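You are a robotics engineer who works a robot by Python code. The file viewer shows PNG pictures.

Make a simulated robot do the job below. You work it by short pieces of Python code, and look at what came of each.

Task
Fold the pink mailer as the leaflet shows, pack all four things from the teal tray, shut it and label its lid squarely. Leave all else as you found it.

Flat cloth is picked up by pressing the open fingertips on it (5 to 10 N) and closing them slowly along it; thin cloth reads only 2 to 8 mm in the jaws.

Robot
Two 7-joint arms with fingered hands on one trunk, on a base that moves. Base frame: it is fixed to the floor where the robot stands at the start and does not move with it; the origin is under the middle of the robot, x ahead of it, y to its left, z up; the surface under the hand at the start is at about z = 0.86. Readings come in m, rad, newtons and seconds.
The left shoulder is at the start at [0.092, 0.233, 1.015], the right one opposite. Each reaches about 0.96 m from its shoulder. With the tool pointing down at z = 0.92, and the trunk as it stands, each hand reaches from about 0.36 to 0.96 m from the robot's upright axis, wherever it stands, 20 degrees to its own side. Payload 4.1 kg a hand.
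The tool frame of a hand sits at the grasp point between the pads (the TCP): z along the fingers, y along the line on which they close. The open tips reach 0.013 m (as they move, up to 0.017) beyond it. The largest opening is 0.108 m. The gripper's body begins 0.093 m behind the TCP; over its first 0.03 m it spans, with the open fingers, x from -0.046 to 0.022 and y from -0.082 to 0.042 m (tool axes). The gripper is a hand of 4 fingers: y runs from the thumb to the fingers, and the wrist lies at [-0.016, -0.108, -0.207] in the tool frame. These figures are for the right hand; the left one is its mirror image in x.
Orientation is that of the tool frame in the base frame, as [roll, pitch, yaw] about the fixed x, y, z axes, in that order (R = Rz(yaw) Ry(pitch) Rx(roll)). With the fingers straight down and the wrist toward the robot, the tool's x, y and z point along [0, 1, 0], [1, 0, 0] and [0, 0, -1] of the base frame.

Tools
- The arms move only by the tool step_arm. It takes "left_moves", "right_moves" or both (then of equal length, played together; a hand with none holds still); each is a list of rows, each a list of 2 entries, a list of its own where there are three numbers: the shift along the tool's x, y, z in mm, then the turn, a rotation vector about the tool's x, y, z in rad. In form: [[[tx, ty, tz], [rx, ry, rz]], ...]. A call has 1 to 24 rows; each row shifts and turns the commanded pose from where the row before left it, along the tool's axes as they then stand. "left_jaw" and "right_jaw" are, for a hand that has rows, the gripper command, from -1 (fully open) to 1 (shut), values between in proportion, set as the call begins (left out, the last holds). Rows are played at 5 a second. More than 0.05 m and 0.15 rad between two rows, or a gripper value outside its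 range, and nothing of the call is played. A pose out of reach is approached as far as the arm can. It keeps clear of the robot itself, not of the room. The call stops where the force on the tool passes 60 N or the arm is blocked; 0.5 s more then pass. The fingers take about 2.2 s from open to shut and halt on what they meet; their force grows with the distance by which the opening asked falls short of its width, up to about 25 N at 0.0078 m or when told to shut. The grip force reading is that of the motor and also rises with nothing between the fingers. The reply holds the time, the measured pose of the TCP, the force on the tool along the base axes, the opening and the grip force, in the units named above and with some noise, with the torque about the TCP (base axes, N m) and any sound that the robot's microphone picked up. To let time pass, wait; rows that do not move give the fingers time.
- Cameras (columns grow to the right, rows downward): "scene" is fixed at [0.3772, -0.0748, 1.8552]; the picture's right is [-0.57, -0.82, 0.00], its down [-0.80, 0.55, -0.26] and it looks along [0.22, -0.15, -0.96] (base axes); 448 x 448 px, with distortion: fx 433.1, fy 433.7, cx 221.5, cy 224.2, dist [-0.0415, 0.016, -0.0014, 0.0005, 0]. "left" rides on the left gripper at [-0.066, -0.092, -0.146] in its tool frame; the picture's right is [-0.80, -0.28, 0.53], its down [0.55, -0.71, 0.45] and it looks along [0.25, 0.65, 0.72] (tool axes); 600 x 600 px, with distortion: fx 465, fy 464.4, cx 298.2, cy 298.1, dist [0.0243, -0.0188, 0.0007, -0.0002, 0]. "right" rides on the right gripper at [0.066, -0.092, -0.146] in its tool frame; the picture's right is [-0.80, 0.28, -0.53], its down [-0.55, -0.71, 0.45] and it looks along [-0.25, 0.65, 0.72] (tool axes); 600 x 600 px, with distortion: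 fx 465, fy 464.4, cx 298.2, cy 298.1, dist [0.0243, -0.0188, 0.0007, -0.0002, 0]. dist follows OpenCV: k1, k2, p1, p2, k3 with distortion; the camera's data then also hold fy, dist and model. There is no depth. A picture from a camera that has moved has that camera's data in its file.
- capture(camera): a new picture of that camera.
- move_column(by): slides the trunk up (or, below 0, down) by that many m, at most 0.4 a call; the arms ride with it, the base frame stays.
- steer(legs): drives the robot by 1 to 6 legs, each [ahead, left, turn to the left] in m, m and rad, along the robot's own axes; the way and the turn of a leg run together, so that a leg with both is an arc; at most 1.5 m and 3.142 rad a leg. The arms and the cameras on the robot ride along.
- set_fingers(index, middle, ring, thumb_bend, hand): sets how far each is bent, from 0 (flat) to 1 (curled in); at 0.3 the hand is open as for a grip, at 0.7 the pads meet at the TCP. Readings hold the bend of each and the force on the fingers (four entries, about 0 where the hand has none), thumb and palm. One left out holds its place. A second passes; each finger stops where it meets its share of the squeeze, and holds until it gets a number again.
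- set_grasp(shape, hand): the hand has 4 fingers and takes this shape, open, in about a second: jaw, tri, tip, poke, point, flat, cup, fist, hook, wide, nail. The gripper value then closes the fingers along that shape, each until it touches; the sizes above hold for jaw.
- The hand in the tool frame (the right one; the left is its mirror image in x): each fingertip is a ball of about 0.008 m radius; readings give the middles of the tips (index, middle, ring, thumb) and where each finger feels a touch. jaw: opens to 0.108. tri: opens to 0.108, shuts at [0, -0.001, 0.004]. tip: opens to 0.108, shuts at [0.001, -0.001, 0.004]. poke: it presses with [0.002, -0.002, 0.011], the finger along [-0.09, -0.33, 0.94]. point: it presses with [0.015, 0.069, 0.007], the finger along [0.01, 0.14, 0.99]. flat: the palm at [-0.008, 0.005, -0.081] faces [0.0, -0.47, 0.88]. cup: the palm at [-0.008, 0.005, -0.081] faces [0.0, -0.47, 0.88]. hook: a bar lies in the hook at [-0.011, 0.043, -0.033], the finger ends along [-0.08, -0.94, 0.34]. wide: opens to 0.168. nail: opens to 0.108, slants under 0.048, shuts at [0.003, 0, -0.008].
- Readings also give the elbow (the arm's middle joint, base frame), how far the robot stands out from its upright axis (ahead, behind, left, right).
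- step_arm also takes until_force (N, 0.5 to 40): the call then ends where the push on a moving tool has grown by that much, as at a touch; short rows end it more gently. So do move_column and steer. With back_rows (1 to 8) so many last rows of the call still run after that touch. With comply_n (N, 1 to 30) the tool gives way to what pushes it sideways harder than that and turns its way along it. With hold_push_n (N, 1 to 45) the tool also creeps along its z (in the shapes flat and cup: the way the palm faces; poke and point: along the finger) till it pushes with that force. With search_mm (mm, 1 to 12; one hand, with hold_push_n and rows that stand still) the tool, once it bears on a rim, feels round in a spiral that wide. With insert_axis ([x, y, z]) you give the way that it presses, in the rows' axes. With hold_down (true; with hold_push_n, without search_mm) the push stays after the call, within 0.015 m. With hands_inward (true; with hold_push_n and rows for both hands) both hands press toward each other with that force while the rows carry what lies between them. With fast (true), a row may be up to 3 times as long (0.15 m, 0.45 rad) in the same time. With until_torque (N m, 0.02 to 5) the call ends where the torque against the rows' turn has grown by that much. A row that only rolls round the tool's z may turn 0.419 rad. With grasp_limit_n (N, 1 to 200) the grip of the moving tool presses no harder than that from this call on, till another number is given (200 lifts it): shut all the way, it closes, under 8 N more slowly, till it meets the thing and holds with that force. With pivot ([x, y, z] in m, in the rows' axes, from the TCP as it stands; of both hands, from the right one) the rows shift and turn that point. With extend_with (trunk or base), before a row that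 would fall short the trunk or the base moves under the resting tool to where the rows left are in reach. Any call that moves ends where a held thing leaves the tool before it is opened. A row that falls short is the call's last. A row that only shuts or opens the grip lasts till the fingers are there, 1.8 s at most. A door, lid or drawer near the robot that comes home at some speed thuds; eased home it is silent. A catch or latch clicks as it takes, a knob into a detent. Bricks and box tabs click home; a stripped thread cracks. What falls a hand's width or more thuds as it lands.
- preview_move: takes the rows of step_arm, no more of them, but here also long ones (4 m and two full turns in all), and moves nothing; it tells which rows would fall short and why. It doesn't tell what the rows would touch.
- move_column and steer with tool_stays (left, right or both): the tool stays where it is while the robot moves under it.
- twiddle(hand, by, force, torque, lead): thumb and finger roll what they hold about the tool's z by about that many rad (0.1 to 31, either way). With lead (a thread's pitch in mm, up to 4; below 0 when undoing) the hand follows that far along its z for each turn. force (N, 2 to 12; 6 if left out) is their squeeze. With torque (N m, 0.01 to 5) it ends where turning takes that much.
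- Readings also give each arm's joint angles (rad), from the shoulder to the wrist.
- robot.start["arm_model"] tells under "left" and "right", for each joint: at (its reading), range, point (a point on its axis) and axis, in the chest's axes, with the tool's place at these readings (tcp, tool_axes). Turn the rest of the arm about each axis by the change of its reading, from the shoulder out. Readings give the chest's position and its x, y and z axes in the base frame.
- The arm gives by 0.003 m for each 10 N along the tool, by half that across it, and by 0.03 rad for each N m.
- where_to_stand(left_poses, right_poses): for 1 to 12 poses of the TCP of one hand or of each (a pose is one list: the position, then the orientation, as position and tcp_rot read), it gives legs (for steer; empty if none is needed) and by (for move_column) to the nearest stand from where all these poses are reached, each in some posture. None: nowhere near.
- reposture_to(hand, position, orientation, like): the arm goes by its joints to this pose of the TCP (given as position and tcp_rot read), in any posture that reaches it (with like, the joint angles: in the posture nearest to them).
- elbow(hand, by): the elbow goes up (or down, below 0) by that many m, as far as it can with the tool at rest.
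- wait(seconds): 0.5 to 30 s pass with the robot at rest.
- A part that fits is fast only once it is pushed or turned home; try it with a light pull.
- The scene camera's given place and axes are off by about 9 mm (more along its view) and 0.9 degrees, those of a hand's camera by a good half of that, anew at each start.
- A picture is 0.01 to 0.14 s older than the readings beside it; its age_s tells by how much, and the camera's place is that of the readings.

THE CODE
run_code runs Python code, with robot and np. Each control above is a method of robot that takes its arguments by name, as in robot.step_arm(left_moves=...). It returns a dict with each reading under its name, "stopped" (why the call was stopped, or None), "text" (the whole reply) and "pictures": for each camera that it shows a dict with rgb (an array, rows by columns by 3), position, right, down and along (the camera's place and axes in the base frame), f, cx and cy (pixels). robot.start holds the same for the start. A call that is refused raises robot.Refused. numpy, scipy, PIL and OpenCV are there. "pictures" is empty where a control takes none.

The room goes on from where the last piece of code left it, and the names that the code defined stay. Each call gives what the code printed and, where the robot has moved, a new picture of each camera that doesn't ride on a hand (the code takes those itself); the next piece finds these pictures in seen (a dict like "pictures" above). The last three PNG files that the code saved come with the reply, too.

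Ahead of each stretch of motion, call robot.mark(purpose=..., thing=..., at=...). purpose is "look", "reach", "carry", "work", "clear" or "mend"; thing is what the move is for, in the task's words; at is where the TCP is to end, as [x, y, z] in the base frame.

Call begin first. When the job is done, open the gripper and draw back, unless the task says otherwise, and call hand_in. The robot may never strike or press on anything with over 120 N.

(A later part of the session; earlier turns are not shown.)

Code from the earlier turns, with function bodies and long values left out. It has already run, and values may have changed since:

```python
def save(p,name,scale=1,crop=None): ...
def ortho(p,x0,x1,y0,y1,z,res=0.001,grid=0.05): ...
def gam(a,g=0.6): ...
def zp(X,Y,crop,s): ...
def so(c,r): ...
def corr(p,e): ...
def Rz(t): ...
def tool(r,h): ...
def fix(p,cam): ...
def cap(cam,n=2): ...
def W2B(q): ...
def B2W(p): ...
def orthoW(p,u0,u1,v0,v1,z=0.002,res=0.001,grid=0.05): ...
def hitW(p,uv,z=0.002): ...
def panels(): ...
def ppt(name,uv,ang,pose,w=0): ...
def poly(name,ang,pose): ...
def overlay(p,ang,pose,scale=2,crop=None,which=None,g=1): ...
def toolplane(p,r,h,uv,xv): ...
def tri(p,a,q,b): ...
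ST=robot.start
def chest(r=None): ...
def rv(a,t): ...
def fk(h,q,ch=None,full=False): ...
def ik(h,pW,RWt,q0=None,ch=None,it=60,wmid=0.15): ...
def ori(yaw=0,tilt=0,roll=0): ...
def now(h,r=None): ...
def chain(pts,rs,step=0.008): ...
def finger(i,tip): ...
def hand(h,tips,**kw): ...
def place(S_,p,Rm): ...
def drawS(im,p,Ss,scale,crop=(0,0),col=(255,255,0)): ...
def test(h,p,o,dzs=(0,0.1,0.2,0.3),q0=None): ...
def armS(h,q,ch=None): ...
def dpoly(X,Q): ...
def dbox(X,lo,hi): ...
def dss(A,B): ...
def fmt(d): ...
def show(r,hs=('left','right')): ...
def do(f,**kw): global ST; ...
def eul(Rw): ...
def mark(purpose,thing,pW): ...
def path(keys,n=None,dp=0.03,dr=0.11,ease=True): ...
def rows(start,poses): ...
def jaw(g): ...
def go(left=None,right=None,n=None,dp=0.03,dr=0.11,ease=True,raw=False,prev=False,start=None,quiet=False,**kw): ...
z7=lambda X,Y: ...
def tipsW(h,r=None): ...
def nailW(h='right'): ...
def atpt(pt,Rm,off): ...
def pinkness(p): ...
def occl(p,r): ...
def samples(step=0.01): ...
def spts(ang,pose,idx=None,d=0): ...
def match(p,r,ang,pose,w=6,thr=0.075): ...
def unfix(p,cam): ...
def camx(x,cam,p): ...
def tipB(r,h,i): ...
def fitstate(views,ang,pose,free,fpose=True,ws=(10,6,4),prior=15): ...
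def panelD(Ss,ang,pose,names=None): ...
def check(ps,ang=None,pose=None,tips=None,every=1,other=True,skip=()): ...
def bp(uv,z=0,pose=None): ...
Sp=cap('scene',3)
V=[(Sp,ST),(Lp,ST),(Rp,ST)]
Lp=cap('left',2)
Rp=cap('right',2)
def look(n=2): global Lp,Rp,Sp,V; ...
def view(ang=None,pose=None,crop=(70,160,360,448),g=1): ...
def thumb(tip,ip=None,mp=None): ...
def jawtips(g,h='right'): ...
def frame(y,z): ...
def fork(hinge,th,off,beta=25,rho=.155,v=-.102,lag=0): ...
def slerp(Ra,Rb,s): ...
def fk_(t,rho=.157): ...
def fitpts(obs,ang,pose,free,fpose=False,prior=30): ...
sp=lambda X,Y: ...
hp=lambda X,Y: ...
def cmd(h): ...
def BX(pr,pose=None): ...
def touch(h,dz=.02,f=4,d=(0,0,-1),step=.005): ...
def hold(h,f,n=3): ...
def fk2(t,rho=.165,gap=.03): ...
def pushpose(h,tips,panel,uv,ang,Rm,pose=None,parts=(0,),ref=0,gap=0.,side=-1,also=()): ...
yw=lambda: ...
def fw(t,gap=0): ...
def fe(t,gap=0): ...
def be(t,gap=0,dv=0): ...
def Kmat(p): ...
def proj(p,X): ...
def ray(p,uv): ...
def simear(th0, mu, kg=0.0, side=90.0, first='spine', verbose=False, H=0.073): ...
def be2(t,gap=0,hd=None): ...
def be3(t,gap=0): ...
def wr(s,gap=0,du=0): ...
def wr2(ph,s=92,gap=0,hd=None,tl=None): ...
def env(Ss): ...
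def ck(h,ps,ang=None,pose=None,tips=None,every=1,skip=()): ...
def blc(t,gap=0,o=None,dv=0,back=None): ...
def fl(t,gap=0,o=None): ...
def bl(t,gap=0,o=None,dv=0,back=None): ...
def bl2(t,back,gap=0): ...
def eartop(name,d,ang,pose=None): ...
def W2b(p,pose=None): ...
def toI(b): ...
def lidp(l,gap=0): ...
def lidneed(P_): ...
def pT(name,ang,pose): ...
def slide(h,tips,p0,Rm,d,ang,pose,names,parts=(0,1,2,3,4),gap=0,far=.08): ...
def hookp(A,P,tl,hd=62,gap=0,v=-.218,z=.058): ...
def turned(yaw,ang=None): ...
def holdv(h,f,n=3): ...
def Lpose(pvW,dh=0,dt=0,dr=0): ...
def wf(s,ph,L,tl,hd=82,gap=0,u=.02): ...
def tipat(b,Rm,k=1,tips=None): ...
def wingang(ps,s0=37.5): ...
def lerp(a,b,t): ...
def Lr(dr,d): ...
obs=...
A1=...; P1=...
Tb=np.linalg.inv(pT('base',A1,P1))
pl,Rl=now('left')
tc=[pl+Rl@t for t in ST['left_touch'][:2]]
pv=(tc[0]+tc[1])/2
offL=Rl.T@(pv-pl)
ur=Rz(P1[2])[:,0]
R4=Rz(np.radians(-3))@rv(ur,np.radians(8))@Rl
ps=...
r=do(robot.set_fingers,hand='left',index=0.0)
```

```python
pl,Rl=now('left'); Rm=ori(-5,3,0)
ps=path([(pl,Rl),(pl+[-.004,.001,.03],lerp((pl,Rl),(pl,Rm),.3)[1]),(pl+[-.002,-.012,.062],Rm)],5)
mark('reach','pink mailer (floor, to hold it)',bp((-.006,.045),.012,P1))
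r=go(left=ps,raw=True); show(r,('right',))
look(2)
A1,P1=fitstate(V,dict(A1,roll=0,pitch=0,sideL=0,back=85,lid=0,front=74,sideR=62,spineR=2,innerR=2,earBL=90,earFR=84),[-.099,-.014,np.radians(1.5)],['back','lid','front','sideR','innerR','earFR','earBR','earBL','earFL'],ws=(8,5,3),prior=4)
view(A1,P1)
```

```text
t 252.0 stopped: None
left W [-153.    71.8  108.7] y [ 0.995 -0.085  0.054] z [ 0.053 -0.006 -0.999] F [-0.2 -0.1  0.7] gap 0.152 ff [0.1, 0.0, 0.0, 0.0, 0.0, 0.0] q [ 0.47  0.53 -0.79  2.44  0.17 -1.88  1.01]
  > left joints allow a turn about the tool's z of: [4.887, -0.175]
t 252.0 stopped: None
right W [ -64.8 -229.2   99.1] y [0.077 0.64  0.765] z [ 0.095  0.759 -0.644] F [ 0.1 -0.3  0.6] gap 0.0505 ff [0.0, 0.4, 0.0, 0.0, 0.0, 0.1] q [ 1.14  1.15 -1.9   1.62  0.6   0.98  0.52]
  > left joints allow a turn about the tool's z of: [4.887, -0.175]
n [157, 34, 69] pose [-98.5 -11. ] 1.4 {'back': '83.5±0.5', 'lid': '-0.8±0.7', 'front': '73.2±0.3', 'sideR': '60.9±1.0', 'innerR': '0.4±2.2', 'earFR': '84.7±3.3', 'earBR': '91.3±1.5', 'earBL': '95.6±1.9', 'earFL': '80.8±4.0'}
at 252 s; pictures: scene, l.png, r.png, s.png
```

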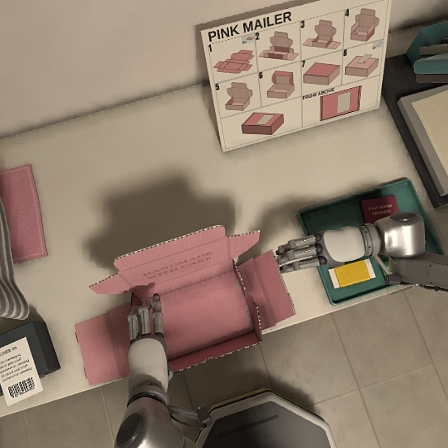

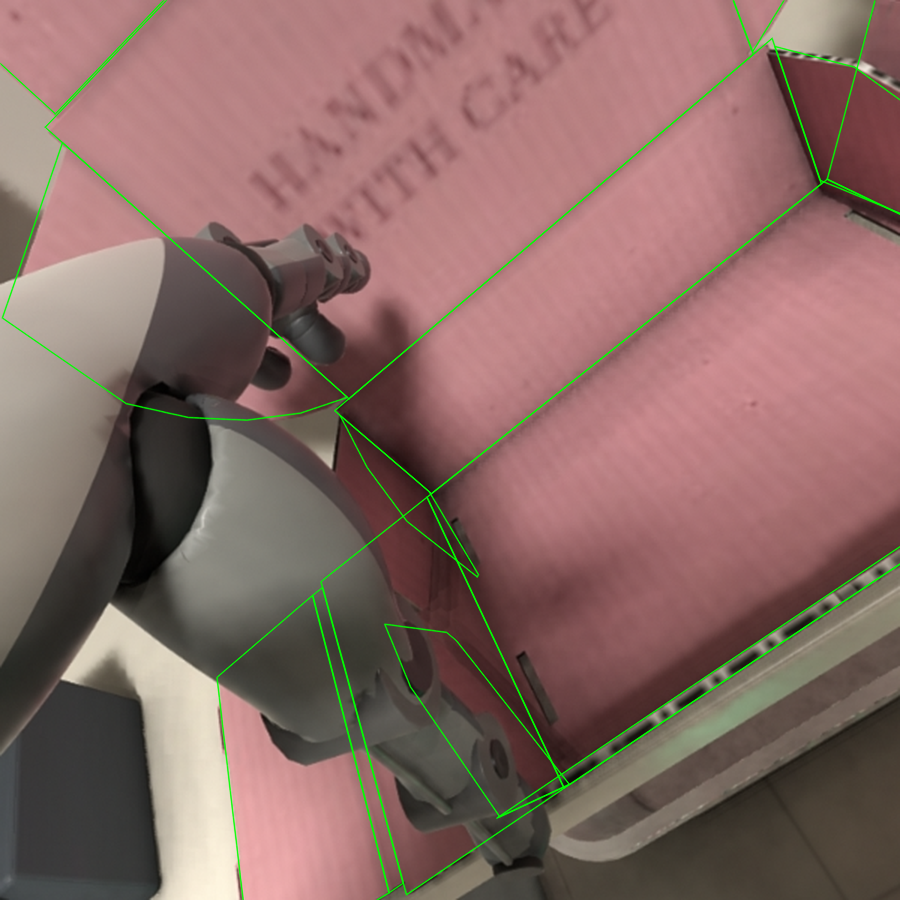

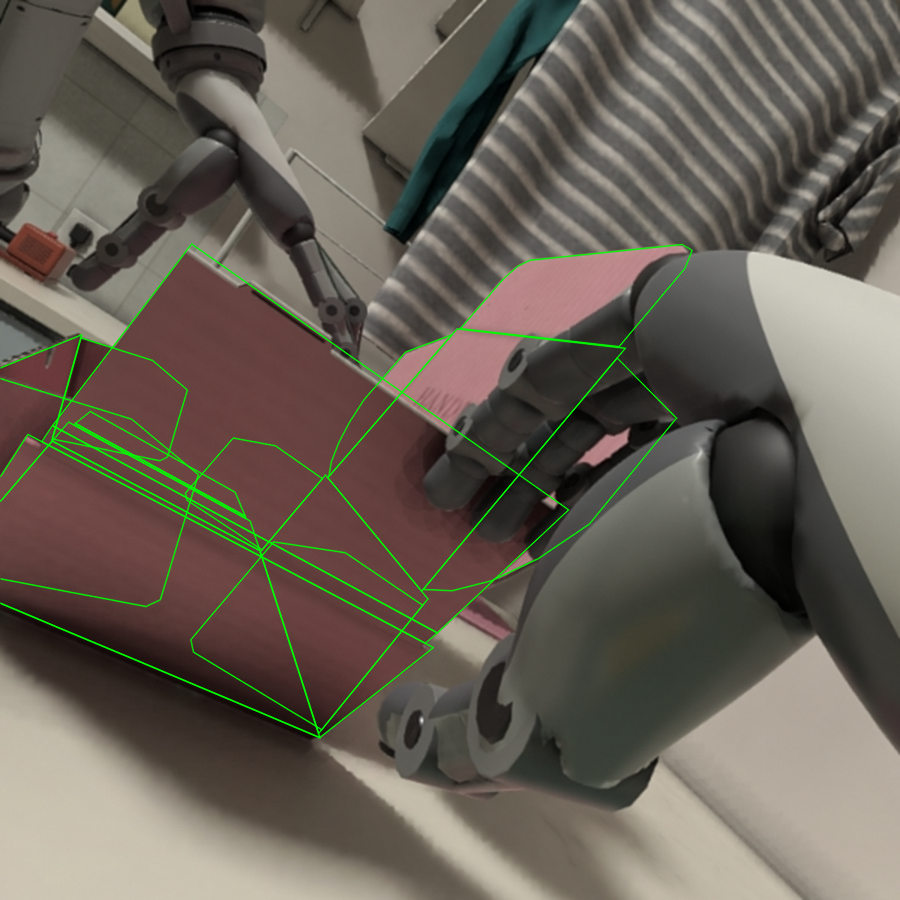

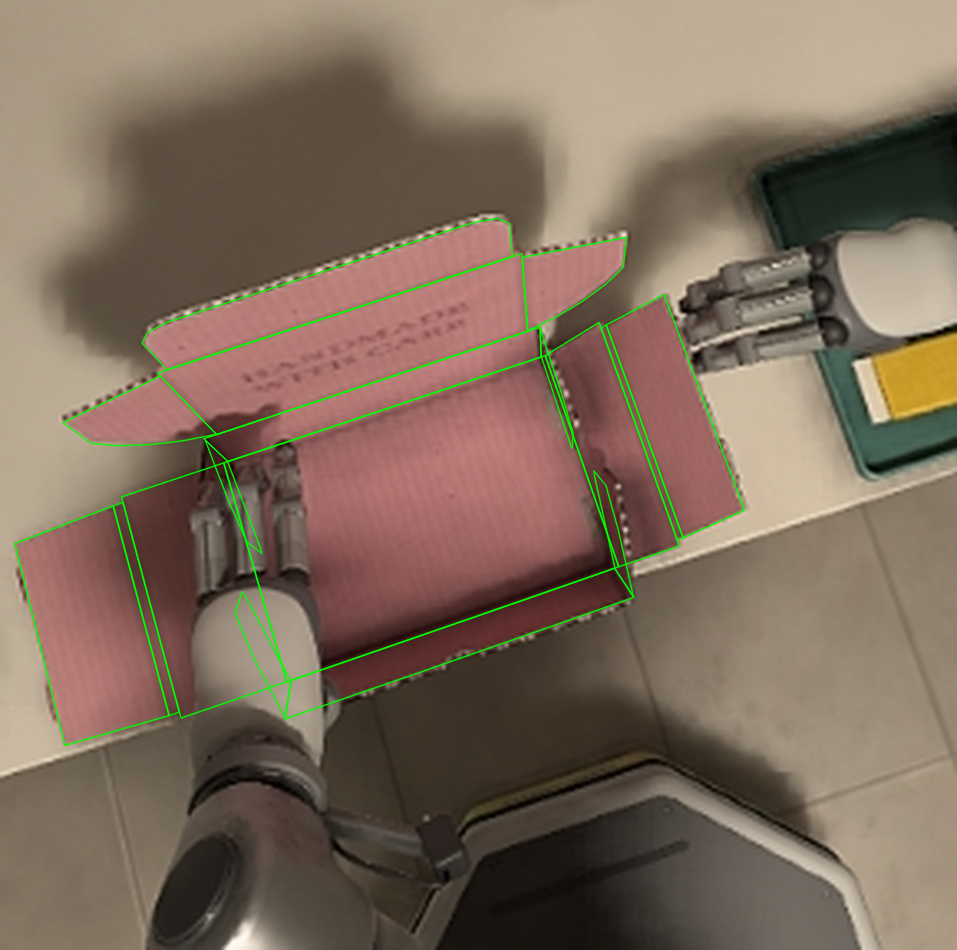

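```python
ANG=dict(A1,earFR=76,earBR=87); POSE=list(P1); yb=np.degrees(POSE[2])
Rm=ori(-30+yb,0,0); c=bp((-.002,.045),0)
ps=path([now('left'),(c+[-.008,.004,.108],lerp(now('left'),(c,Rm),.85)[1]),(c+[0,0,.075],Rm),(c+[0,0,.032],Rm)],11)
ck('left',ps,ANG,POSE,tips=jawtips(.06,'left'),every=2)
r=go(left=ps,raw=True,left_jaw=1-2*.06/.168); print(r['left_fingertips'],r['left_shape'])
look(2); view(); print((tipsW('left')*1e3).round(1))
```

```text
0 [-147   67  109] e0 m0.09  LR 240
2 [-132   54  109] e0 m0.14  LR 220
4 [-116   42  108] e0 m0.19  LR 202
6 [-104   35   93] e0 m0.25  LR 190
8 [-102   34   56] e0 m0.31  LR 189
10 [-102   34   32] e0 m0.35 table 20 LR 193
t 254.8 stopped: None
left W [-100.3   35.5   30.4] y [ 0.876 -0.482 -0.003] z [ 0.     0.006 -1.   ] F [0.2 0.2 0.1] gap 0.06 ff [0.0, 0.1, 0.0, 0.1, 0.0, 0.0] q [ 0.48  0.55 -0.8   2.16  0.39 -1.44  0.64]
  > left joints allow a turn about the tool's z of: [4.014, -1.222]
[[-0.0092, 0.0387, 0.0036], [0.0101, 0.0388, 0.0044], [0.0263, 0.0381, -0.0003], [0.0043, -0.0376, 0.0037]] wide
[[ -70.8    8.8   26.7]
 [ -61.4   25.7   25.9]
 [ -54.2   40.2   30.7]
 [-131.2   57.4   26.8]]
at 255 s; pictures: scene, l.png, r.png, s.png
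```

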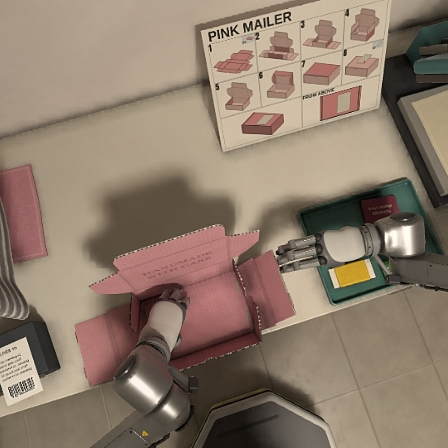

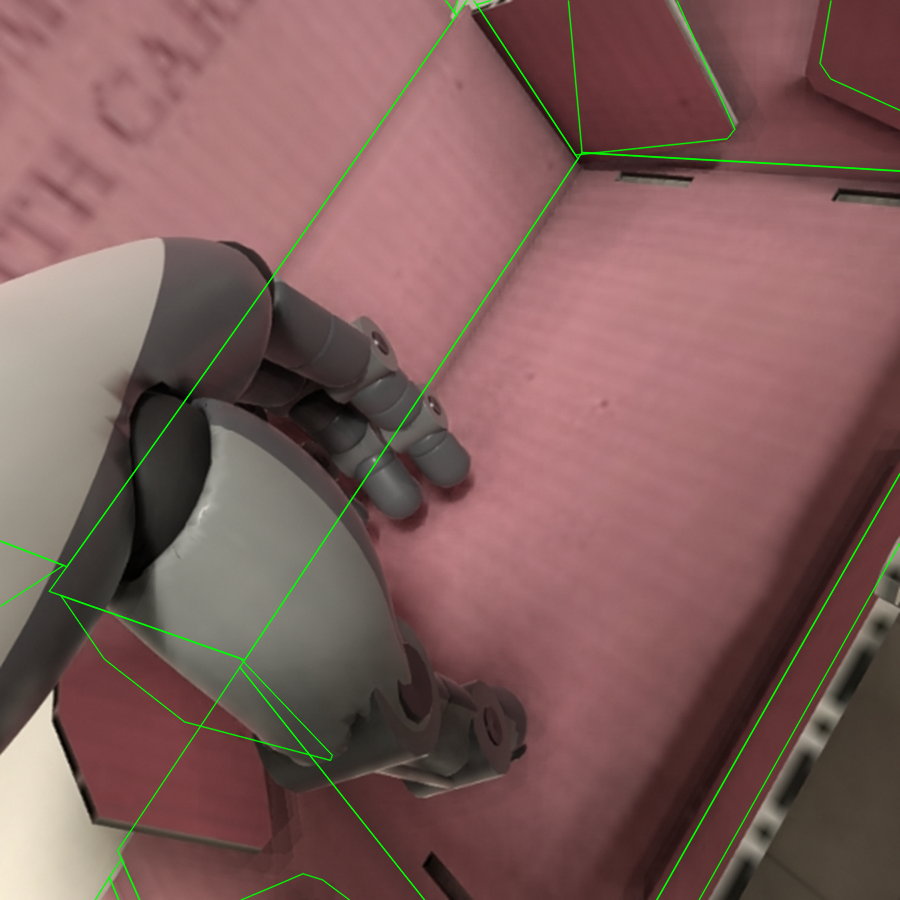

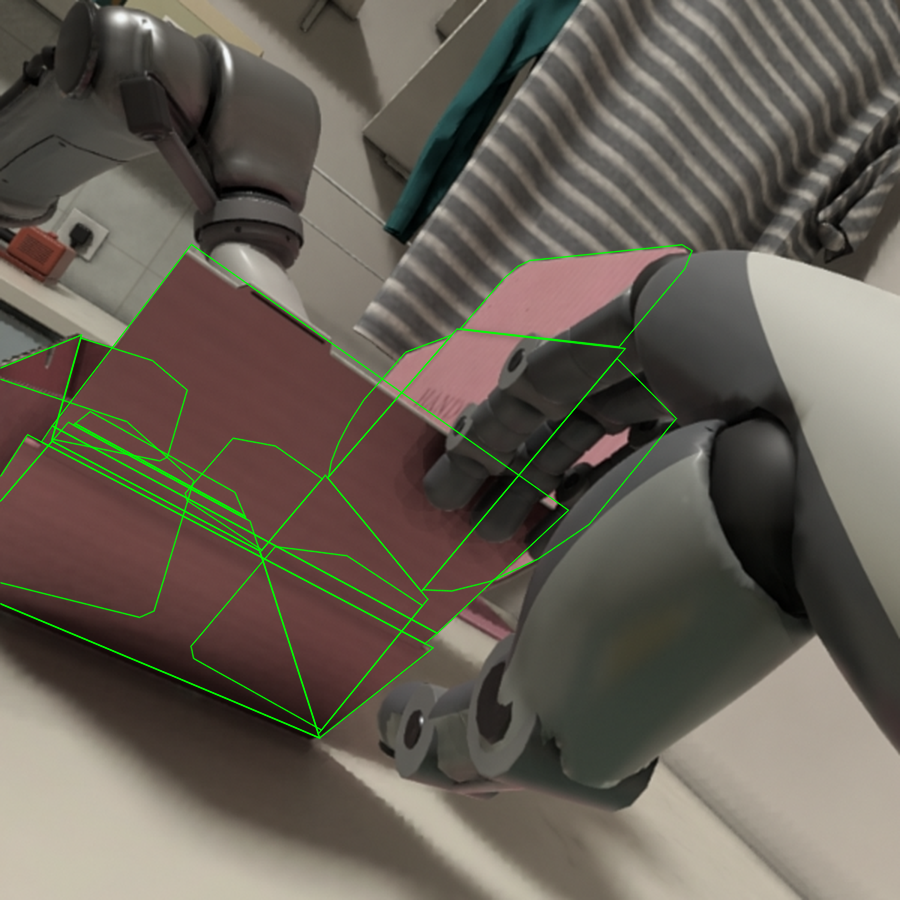

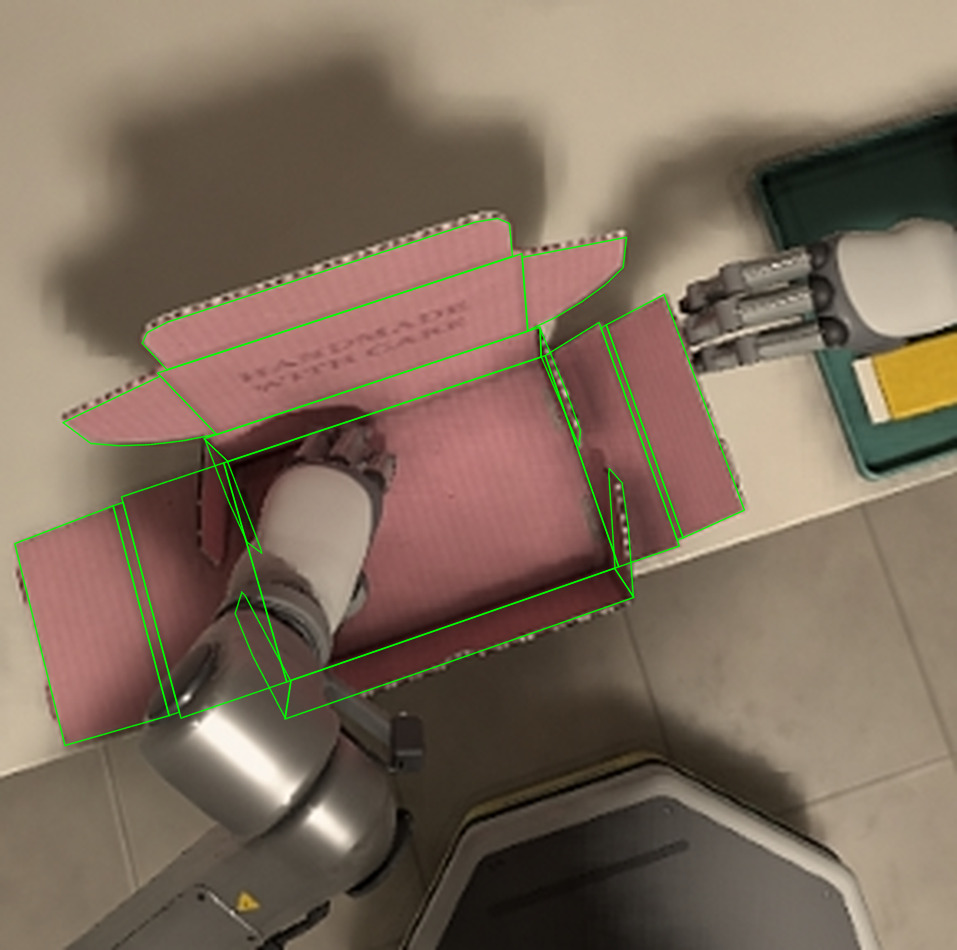

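```python
r=touch('left',dz=.025,f=5); show(r,('left',))
r=hold('left',15,3); show(r,('left',))
SEQ=[(70,6,.056,50,78),(80,10,.052,48,80),(90,15,.048,46,82),(91,30,.045,45,82),(91,45,.043,44,82),(91,60,.042,40,83),(91,75,.042,33,84),(90,90,.042,26,85),(90,105,.045,17,86),(90,120,.05,8,86),(90,135,.058,1,86)]
S_=[wf(s,ph,L,tl,hd,u=u) for (s,ph,L,tl,hd),u in zip(SEQ,[.025,.015,.005,-.002,-.004,-.004,-.004,-.004,-.004,-.004,-.004])]
print(W2b(tipsW('right')[1])*1e3)
ck('right',[s[0] for s in S_],[s[1] for s in S_],POSE)
```

```text
t 256.3 stopped: stopped in row 5 (left hand): the force on the tool changed by as much as was asked; the commanded pose now lies on the row's line, as far along as the tool got
left W [-98.7  34.4  14.6] y [ 0.876 -0.482 -0.001] z [ 0.002  0.005 -1.   ] F [-0.1 -0.3  0.7] gap 0.06 ff [0.6, 0.3, 0.0, 0.0, 0.0, 0.1] q [ 0.46  0.55 -0.81  2.13  0.37 -1.4   0.63]
  > left joints allow a turn about the tool's z of: [4.014, -1.222]
  > stopped in row 5 (left hand): the force on the tool changed by as much as was asked; the commanded pose now lies on the row's line, as far along as the tool got
t 257.2 stopped: None
left W [-98.8  34.   14.1] y [ 0.877 -0.48   0.007] z [ 0.009  0.003 -1.   ] F [ 0.8  1.5 14.6] gap 0.06 ff [5.4, 3.5, 0.0, 0.1, 6.0, 0.1] q [ 0.46  0.55 -0.81  2.12  0.37 -1.4   0.63]
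  > left joints allow a turn about the tool's z of: [4.014, -1.396]
[  39.9996 -197.3866  121.8012]
0 [ -84 -203  105] e0 m0.74  [idx:innerR 2] [mid:innerR 3] [rng:innerR 10] LR 171
1 [ -94 -177  111] e0 m0.69  [idx:innerR 2] [mid:innerR 5] [rng:innerR 10] LR 146
2 [-104 -151  110] e0 m0.65  [idx:innerR 2] [mid:innerR 5] [rng:innerR 9] LR 121
3 [-111 -136  106] e0 m0.62  [idx:innerR 2] [mid:innerR 4] [rng:innerR 8] LR 107
4 [-113 -126   99] e0 m0.61  [idx:innerR 2] [mid:innerR 4] [rng:innerR 7] LR 96
5 [-113 -116   90] e0 m0.61  [idx:innerR 2] [mid:innerR 3] [rng:innerR 6] [thb:sideR 4] [thb:spineR 7] LR 83
6 [-113 -110   82] e0 m0.60  [idx:innerR 2] [mid:innerR 2] [rng:innerR 5] [thb:sideR 1] [thb:earFR 4] LR 72
7 [-113 -110   74] e0 m0.60  [idx:innerR 2] [mid:innerR 2] [rng:innerR 4] [thb:sideR 1] [thb:earFR 5] LR 65
8 [-113 -107   67] e0 m0.48  [idx:innerR 2] [mid:innerR 2] [rng:innerR 4] [thb:sideR 1] [thb:earFR 5] LR 57
9 [-113 -105   58] e0 m0.35  [idx:innerR 3] [mid:innerR 2] [rng:innerR 3] [thb:sideR 1] [thb:earFR 4] LR 50
10 [-113 -106   44] e0 m0.25 table 33 [idx:innerR 3] [mid:innerR 2] [rng:innerR 3] [thb:sideR 2] [thb:spineR 2] LR 43
at 257 s; pictures: scene
```

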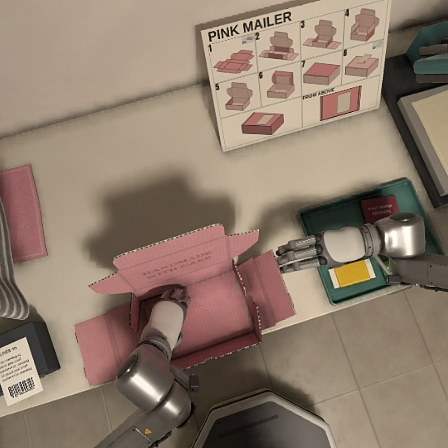

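```python
ps=path([now('right')]+[s[0] for s in S_[:5]],12)
mark('work','pink mailer (right side wall up, inner wall over)',ps[-1][0])
r=go(right=ps,raw=True); show(r,('left',)); pr,Rr=now('right'); print([None if t is None else (W2b(pr+Rr@t)*1e3).round() for t in ST['right_touch']])
look(2); view(S_[4][1])
```

```text
t 260.1 stopped: None
right W [-113.9 -126.   101.1] y [0.085 0.712 0.697] z [ 0.078  0.693 -0.717] F [ 1.7 -1.9  1.6] gap 0.0499 ff [2.5, 0.0, 0.1, 0.0, 0.1, 0.0] q [ 1.13  1.12 -1.8   1.94  0.69  0.55  0.38]
  > right joints allow a turn about the tool's z of: [0.349, -4.538]
t 260.1 stopped: None
left W [-98.   34.1  16.5] y [ 0.878 -0.479  0.006] z [ 0.006 -0.001 -1.   ] F [-0.6  1.6 15. ] gap 0.0605 ff [0.0, 6.3, 0.1, 0.0, 8.6, 0.1] q [ 0.46  0.55 -0.81  2.13  0.37 -1.4   0.63]
  > right joints allow a turn about the tool's z of: [0.349, -4.538]
[array([-26., -79., 115.]), None, None, None]
at 260 s; pictures: scene, l.png, r.png, s.png
```

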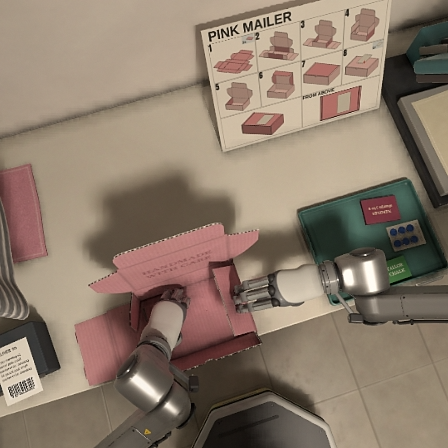

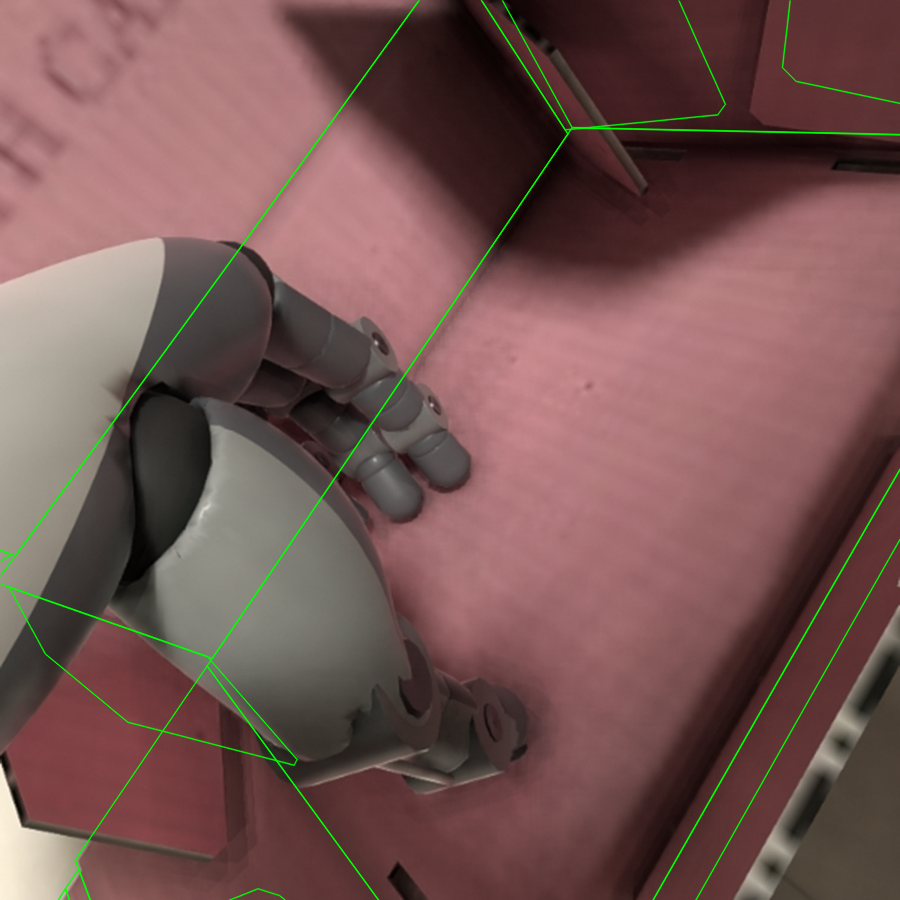

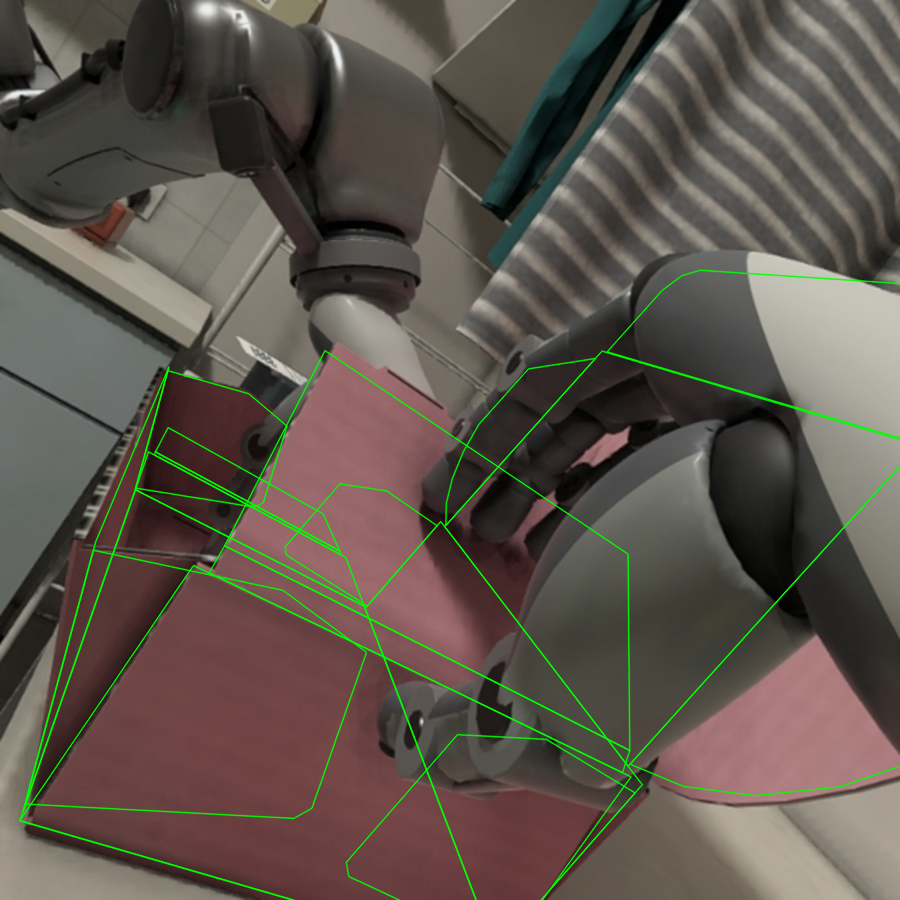

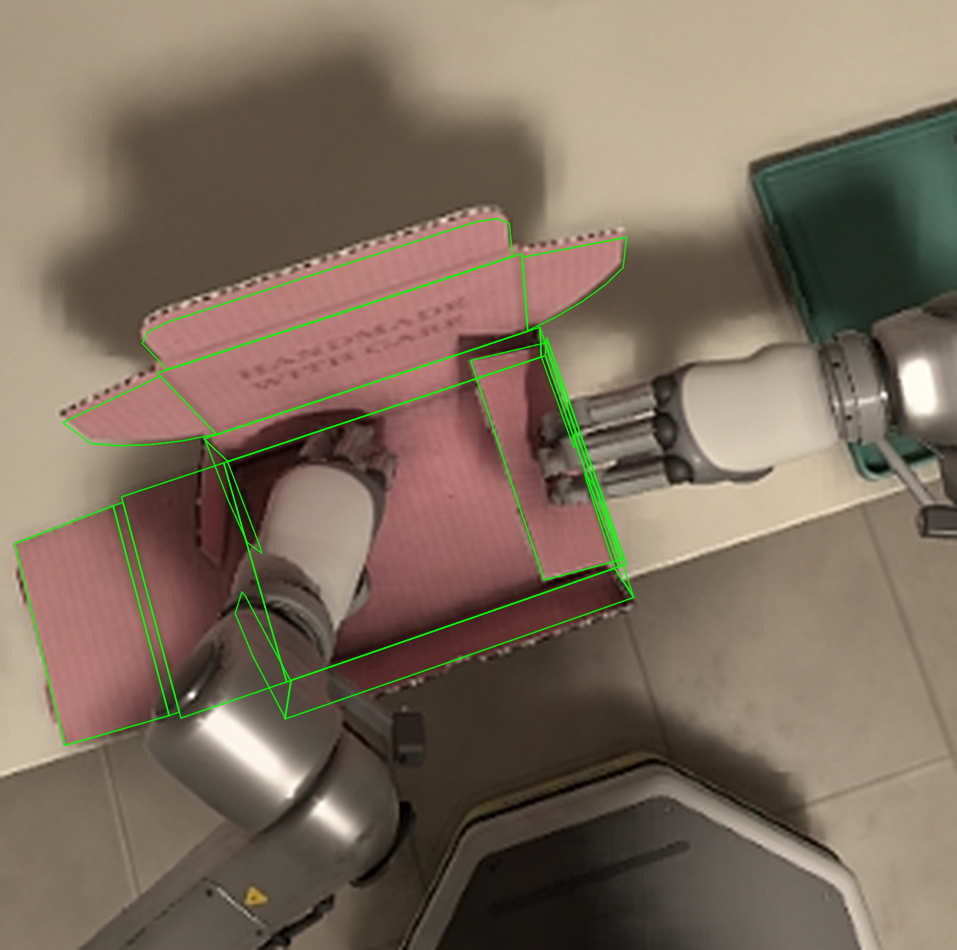

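```python
obs=[(Lp,'base',(.076,-.114),hp(570,140)),(Lp,'earBR',(.0815,-.183),hp(645,190)),(Lp,'earBR',(.1297,-.183),hp(553,50)),(Lp,'earFR',(-.0815,-.183),hp(752,113)),
(Rp,'innerR',(-.0686,-.2675),hp(338,343)),(Rp,'base',(-.076,-.117),hp(26,829)),(Rp,'sideR',(-.076,-.19),hp(195,566)),(Rp,'front',(-.1465,-.114),hp(75,541)),(Rp,'front',(-.1465,.114),hp(166,369)),
(Sp,'innerR',(-.0686,-.2675),sp(543,580)),(Sp,'innerR',(.0686,-.2675),sp(472,362)),(Sp,'innerL',(.0686,.2675),sp(15,543)),(Sp,'innerL',(-.0686,.2675),sp(65,745)),(Sp,'dustL',(.2629,.169),sp(61,413)),(Sp,'dustR',(.2629,-.169),sp(625,230)),(Sp,'front',(-.1465,-.114),sp(633,601))]
A1,P1=fitpts(obs,dict(S_[4][1],earBR=115,earBL=68),POSE,['back','lid','front','earBR','earFR','sideR','spineR','innerR'],fpose=True)
view(A1,P1,g=.7); save(gam(Lp['rgb'],.55),'s.png',3,(280,0,600,160))
```

```text
res [-0.8 -1.6 -1.  -0.7  0.5  0.3  0.9  0.2 -1.3  0.1 -0.9 -1.5  0.2 -0.8  0.7 -0.1 -1.  -0.8  0.6 -0.8 -0.7 -1.8 -0.2 -0.4 -0.1 -0.5  0.1  0.5 -0.6
 -0.3  1.1  0.2] pose [-97.8 -11.4] 1.41 {'back': np.float64(81.9), 'lid': np.float64(-0.3), 'front': np.float64(70.0), 'earBR': np.float64(118.2), 'earFR': np.float64(105.7), 'sideR': np.float64(93.2), 'spineR': np.float64(24.4), 'innerR': np.float64(14.6)}
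at 260 s; pictures: l.png, r.png, s.png
```

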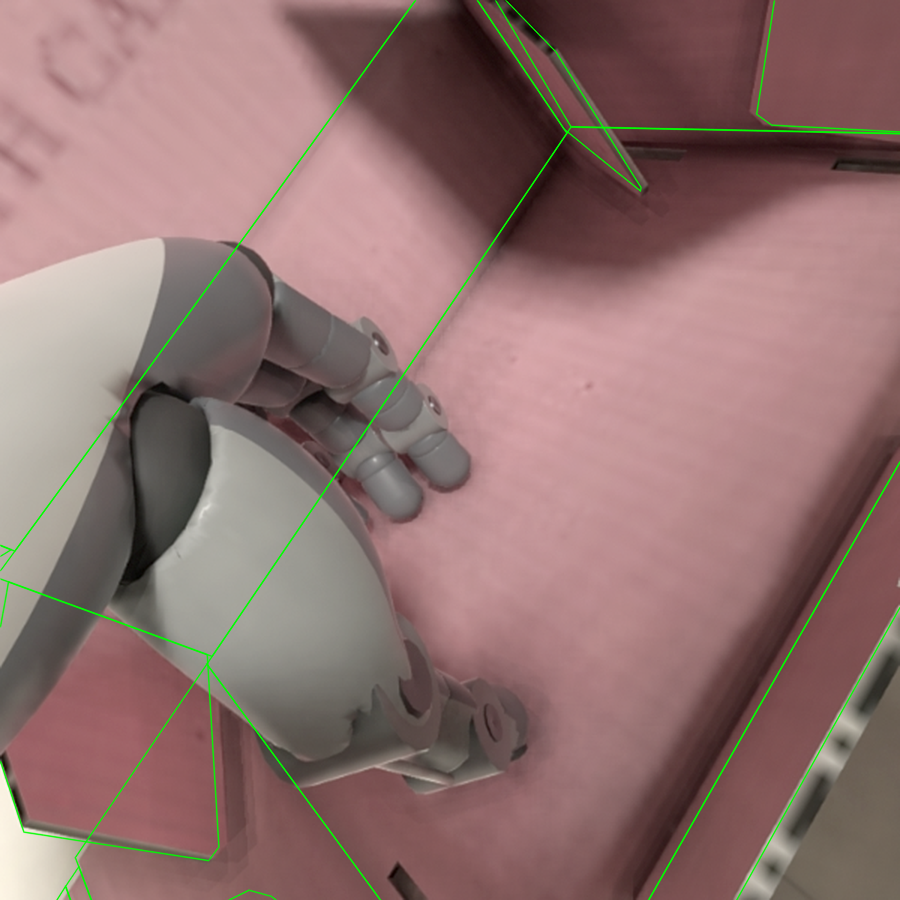

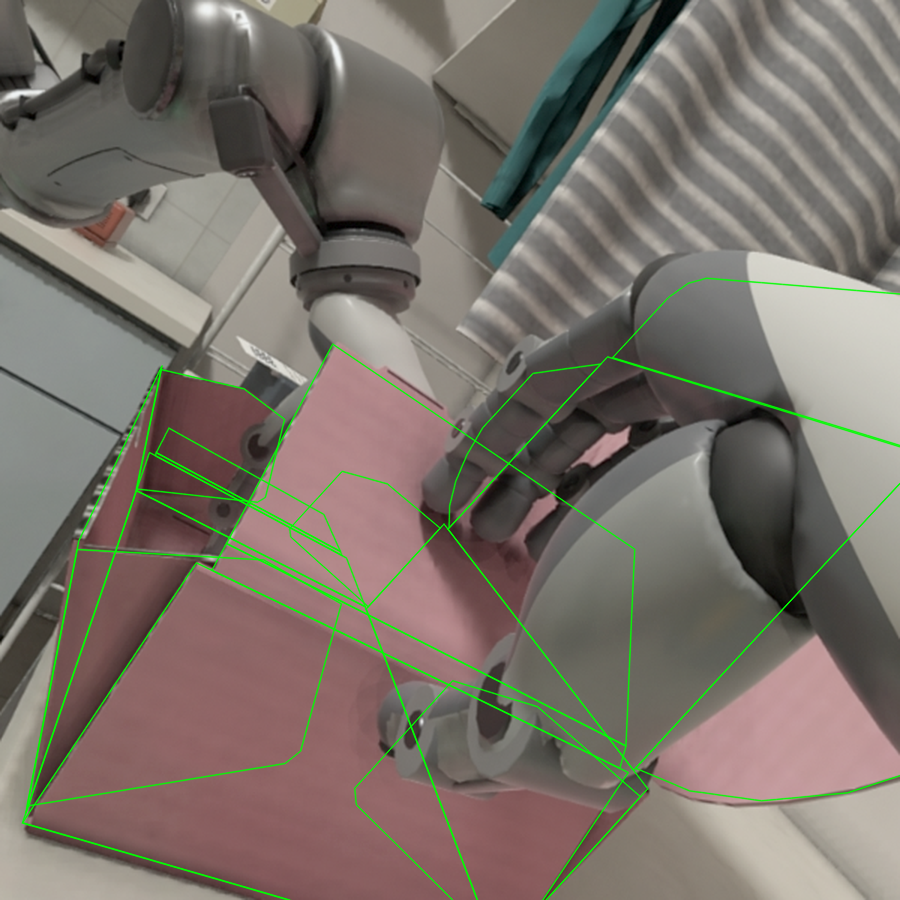

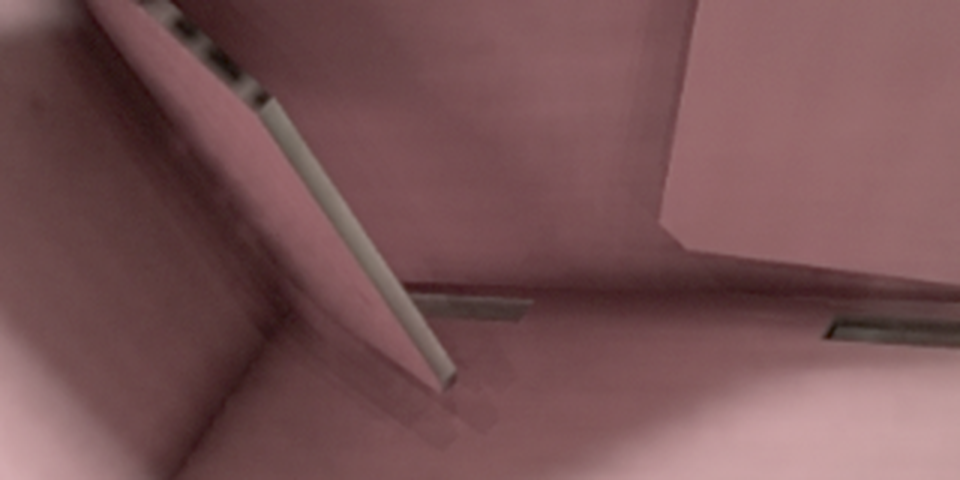

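```python
ANG.update(back=82,front=70,lid=0,earBL=68)
SEQ=[(92,58,.040,41,83),(90,70,.036,36,84),(88.5,80,.034,31,84)]
S2=[wf(s,ph,L,tl,hd,u=-.002) for (s,ph,L,tl,hd) in SEQ]
ck('right',[s[0] for s in S2],[s[1] for s in S2],POSE)
ps=path([now('right')]+[s[0] for s in S2],6)
r=go(right=ps,raw=True); show(r,('left',)); pr,Rr=now('right'); print([None if t is None else (W2b(pr+Rr@t)*1e3).round() for t in ST['right_touch']])
look(2); view(S2[-1][1],g=.7)
```

```text
0 [-111 -116   89] e0 m0.61  [idx:innerR 1] [mid:innerR 3] [rng:innerR 6] [thb:sideR 5] [thb:spineR 9] LR 84
1 [-111 -119   83] e0 m0.61  [idx:innerR 1] [mid:innerR 3] [rng:innerR 5] [thb:sideR 8] LR 82
2 [-111 -121   79] e0 m0.60  [idx:innerR 0] [mid:innerR 2] [rng:innerR 5] [thb:sideR 10] LR 80
t 261.8 stopped: None
right W [-109.9 -121.8   81.1] y [0.07  0.851 0.521] z [ 0.047  0.518 -0.854] F [-0.4  0.8  7.6] gap 0.0506 ff [2.4, 4.7, 0.0, 0.0, 0.0, 0.0] q [ 1.28  1.08 -1.92  1.93  0.61  0.4   0.51]
  > right joints allow a turn about the tool's z of: [2.967, -4.538]
t 261.8 stopped: None
left W [-98.   33.8  16.1] y [ 0.877 -0.481  0.001] z [ 0.002  0.002 -1.   ] F [ 0.   0.3 14.8] gap 0.0599 ff [1.1, 5.0, 0.0, 0.0, 9.2, 0.0] q [ 0.46  0.55 -0.81  2.12  0.38 -1.4   0.63]
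  > right joints allow a turn about the tool's z of: [2.967, -4.538]
[array([-23., -73.,  89.]), array([ -6., -76.,  87.]), None, None]
at 262 s; pictures: scene, l.png, r.png, s.png
```

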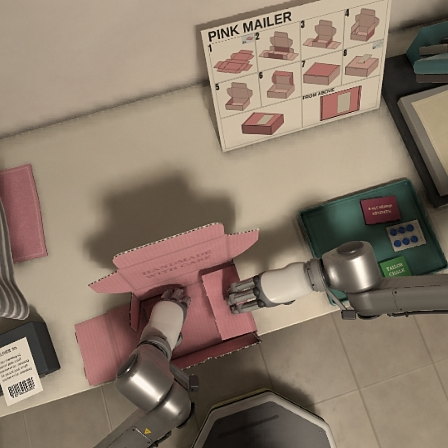

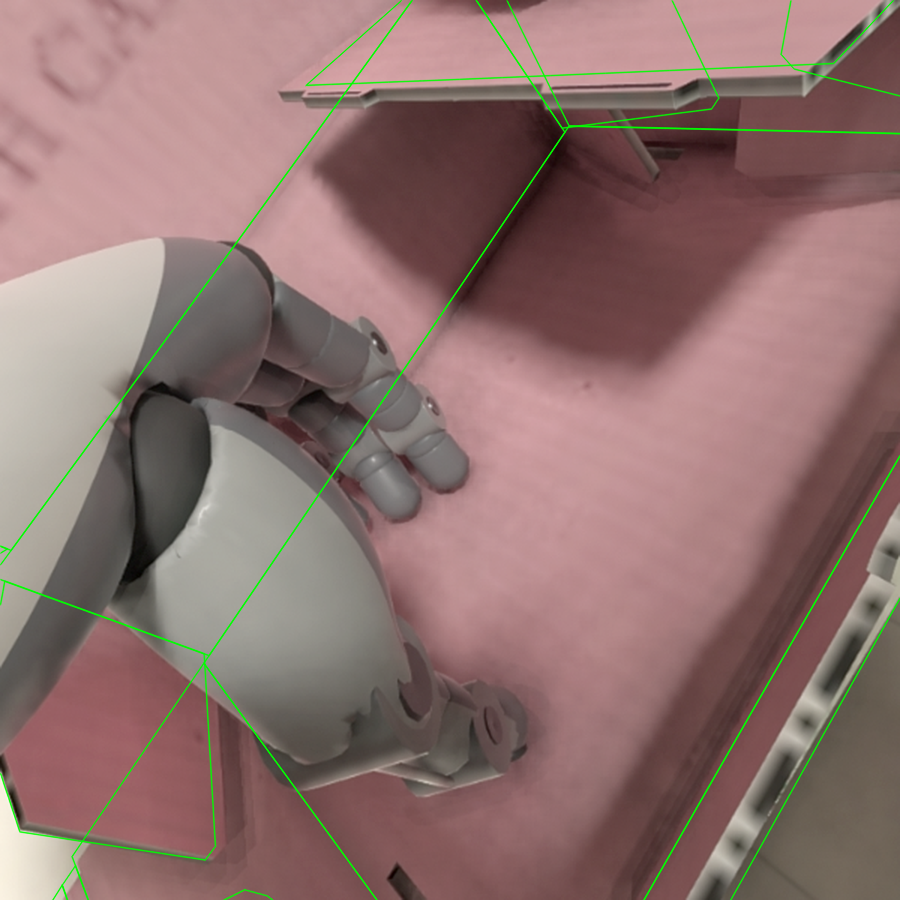

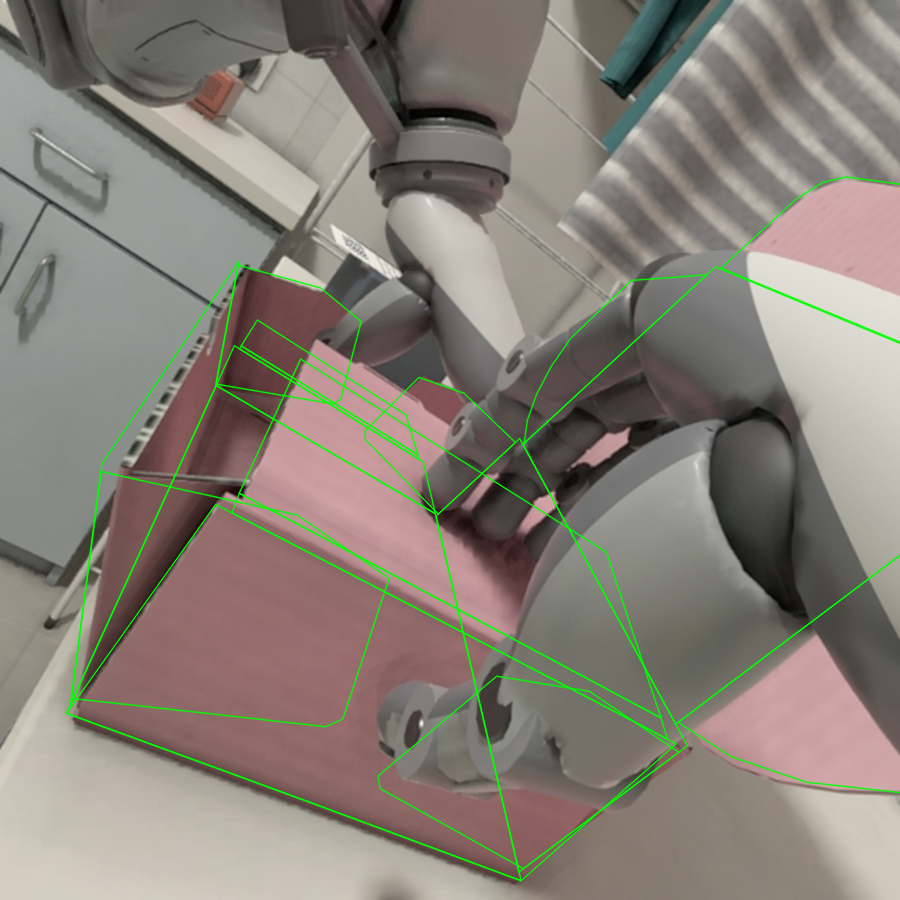

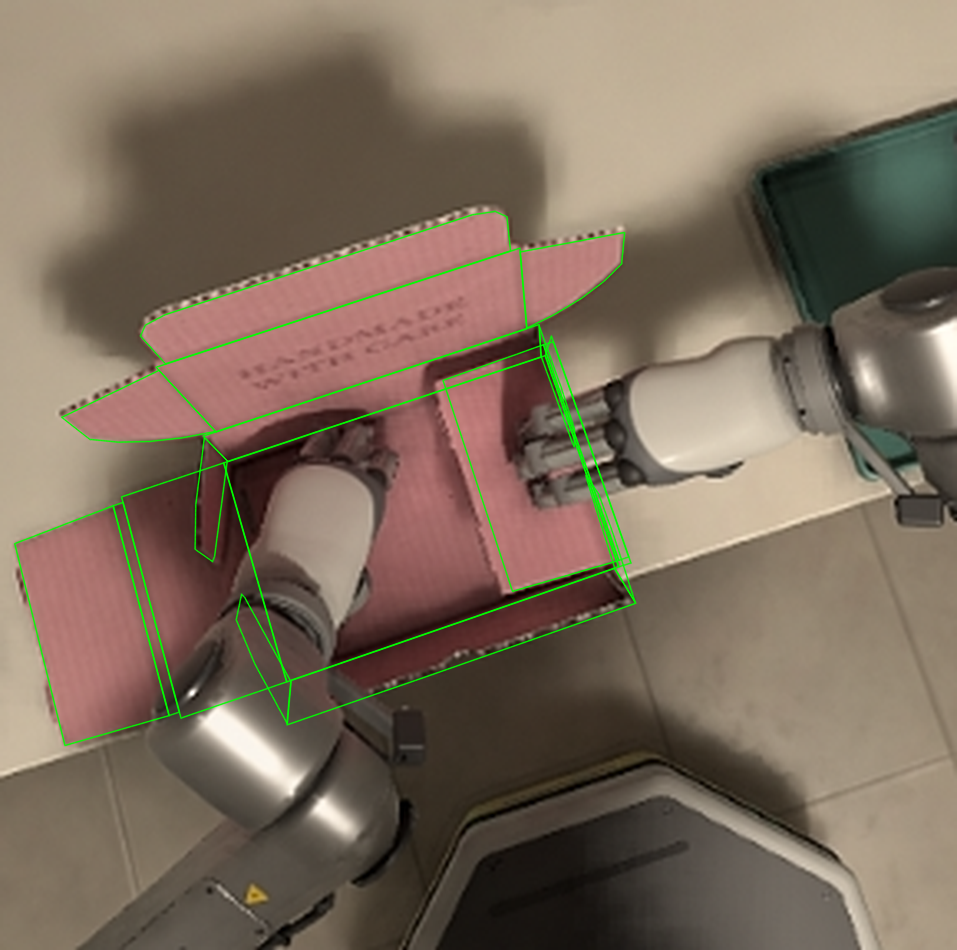

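```python
obs=[(Lp,'base',(.076,-.114),hp(565,140)),(Lp,'earBR',(.0815,-.183),hp(657,178)),(Lp,'earFR',(-.0815,-.183),hp(737,170)),(Lp,'innerR',(.0686,-.2675),hp(280,96)),(Lp,'innerR',(-.0686,-.2675),hp(805,85)),(Lp,'front',(-.1465,-.013),hp(878,565)),
(Rp,'innerR',(-.0686,-.2675),hp(316,340)),(Rp,'base',(-.076,-.117),hp(75,718)),(Rp,'sideR',(-.076,-.19),hp(226,494)),(Rp,'front',(-.1465,-.114),hp(123,466)),(Rp,'front',(-.1465,.114),hp(244,266)),(Rp,'base',(.076,-.117),hp(523,882)),
(Sp,'innerR',(-.0686,-.2675),sp(504,593)),(Sp,'innerR',(.0686,-.2675),sp(436,385)),(Sp,'innerL',(.0686,.2675),sp(15,543)),(Sp,'innerL',(-.0686,.2675),sp(65,745)),(Sp,'dustL',(.2629,.169),sp(61,413)),(Sp,'dustR',(.2629,-.169),sp(625,230)),(Sp,'front',(-.1465,-.114),sp(630,596))]
A1,P1=fitpts(obs,dict(S2[-1][1],earBR=115,earFR=112,earBL=68,spineR=50,innerR=25),POSE,['back','lid','front','earBR','earFR','sideR','spineR','innerR'],fpose=True)
view(A1,P1,g=.7); save(gam(Rp['rgb'],.6),'s.png',4,(40,220,280,420))
for nm,uv in (('earFR',(-.1428,-.157)),('earFR',(-.1297,-.183)),('earFR',(-.0815,-.183)),('earBR',(.1428,-.157)),('earBR',(.0815,-.183)),('innerR',(0,-.197)),('innerR',(0,-.2675)),('sideR',(0,-.19))): print(nm,uv,(W2b(ppt(nm,uv,A1,P1),P1)*1e3).round(1))
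```

```text
res [ -0.8  -1.4  -0.   -0.    0.5   0.    1.2  -0.4  -0.9  -0.5  16.4 -37.8  -1.9   1.8  -1.   -1.8  -0.7  -0.8   1.3   0.2   1.3  -0.3  -0.3  -0.9
  -0.7  -0.1  -1.1  -1.8  -1.1  -0.6  -1.2  -0.7  -0.9   0.4  -1.4   0.1   0.3  -0.2] pose [-97.7  -9.9] 1.29 {'back': np.float64(84.1), 'lid': np.float64(-3.9), 'front': np.float64(73.8), 'earBR': np.float64(112.4), 'earFR': np.float64(116.4), 'sideR': np.float64(93.0), 'spineR': np.float64(54.1), 'innerR': np.float64(21.2)}
earFR (-0.1428, -0.157) [-57.7 -94.9  76.9]
earFR (-0.1297, -0.183) [-31.6 -83.4  70.8]
earFR (-0.0815, -0.183) [-18.2 -83.4  24.5]
earBR (0.1428, -0.157) [ 43.3 -97.6  72.5]
earBR (0.0815, -0.183) [ 13.1 -87.7  14. ]
innerR (0, -0.197) [  -0.  -107.3   78.7]
innerR (0, -0.2675) [ -0.  -38.3  92.9]
sideR (0, -0.19) [  -0.  -113.2   74.9]
at 262 s; pictures: l.png, r.png, s.png
```

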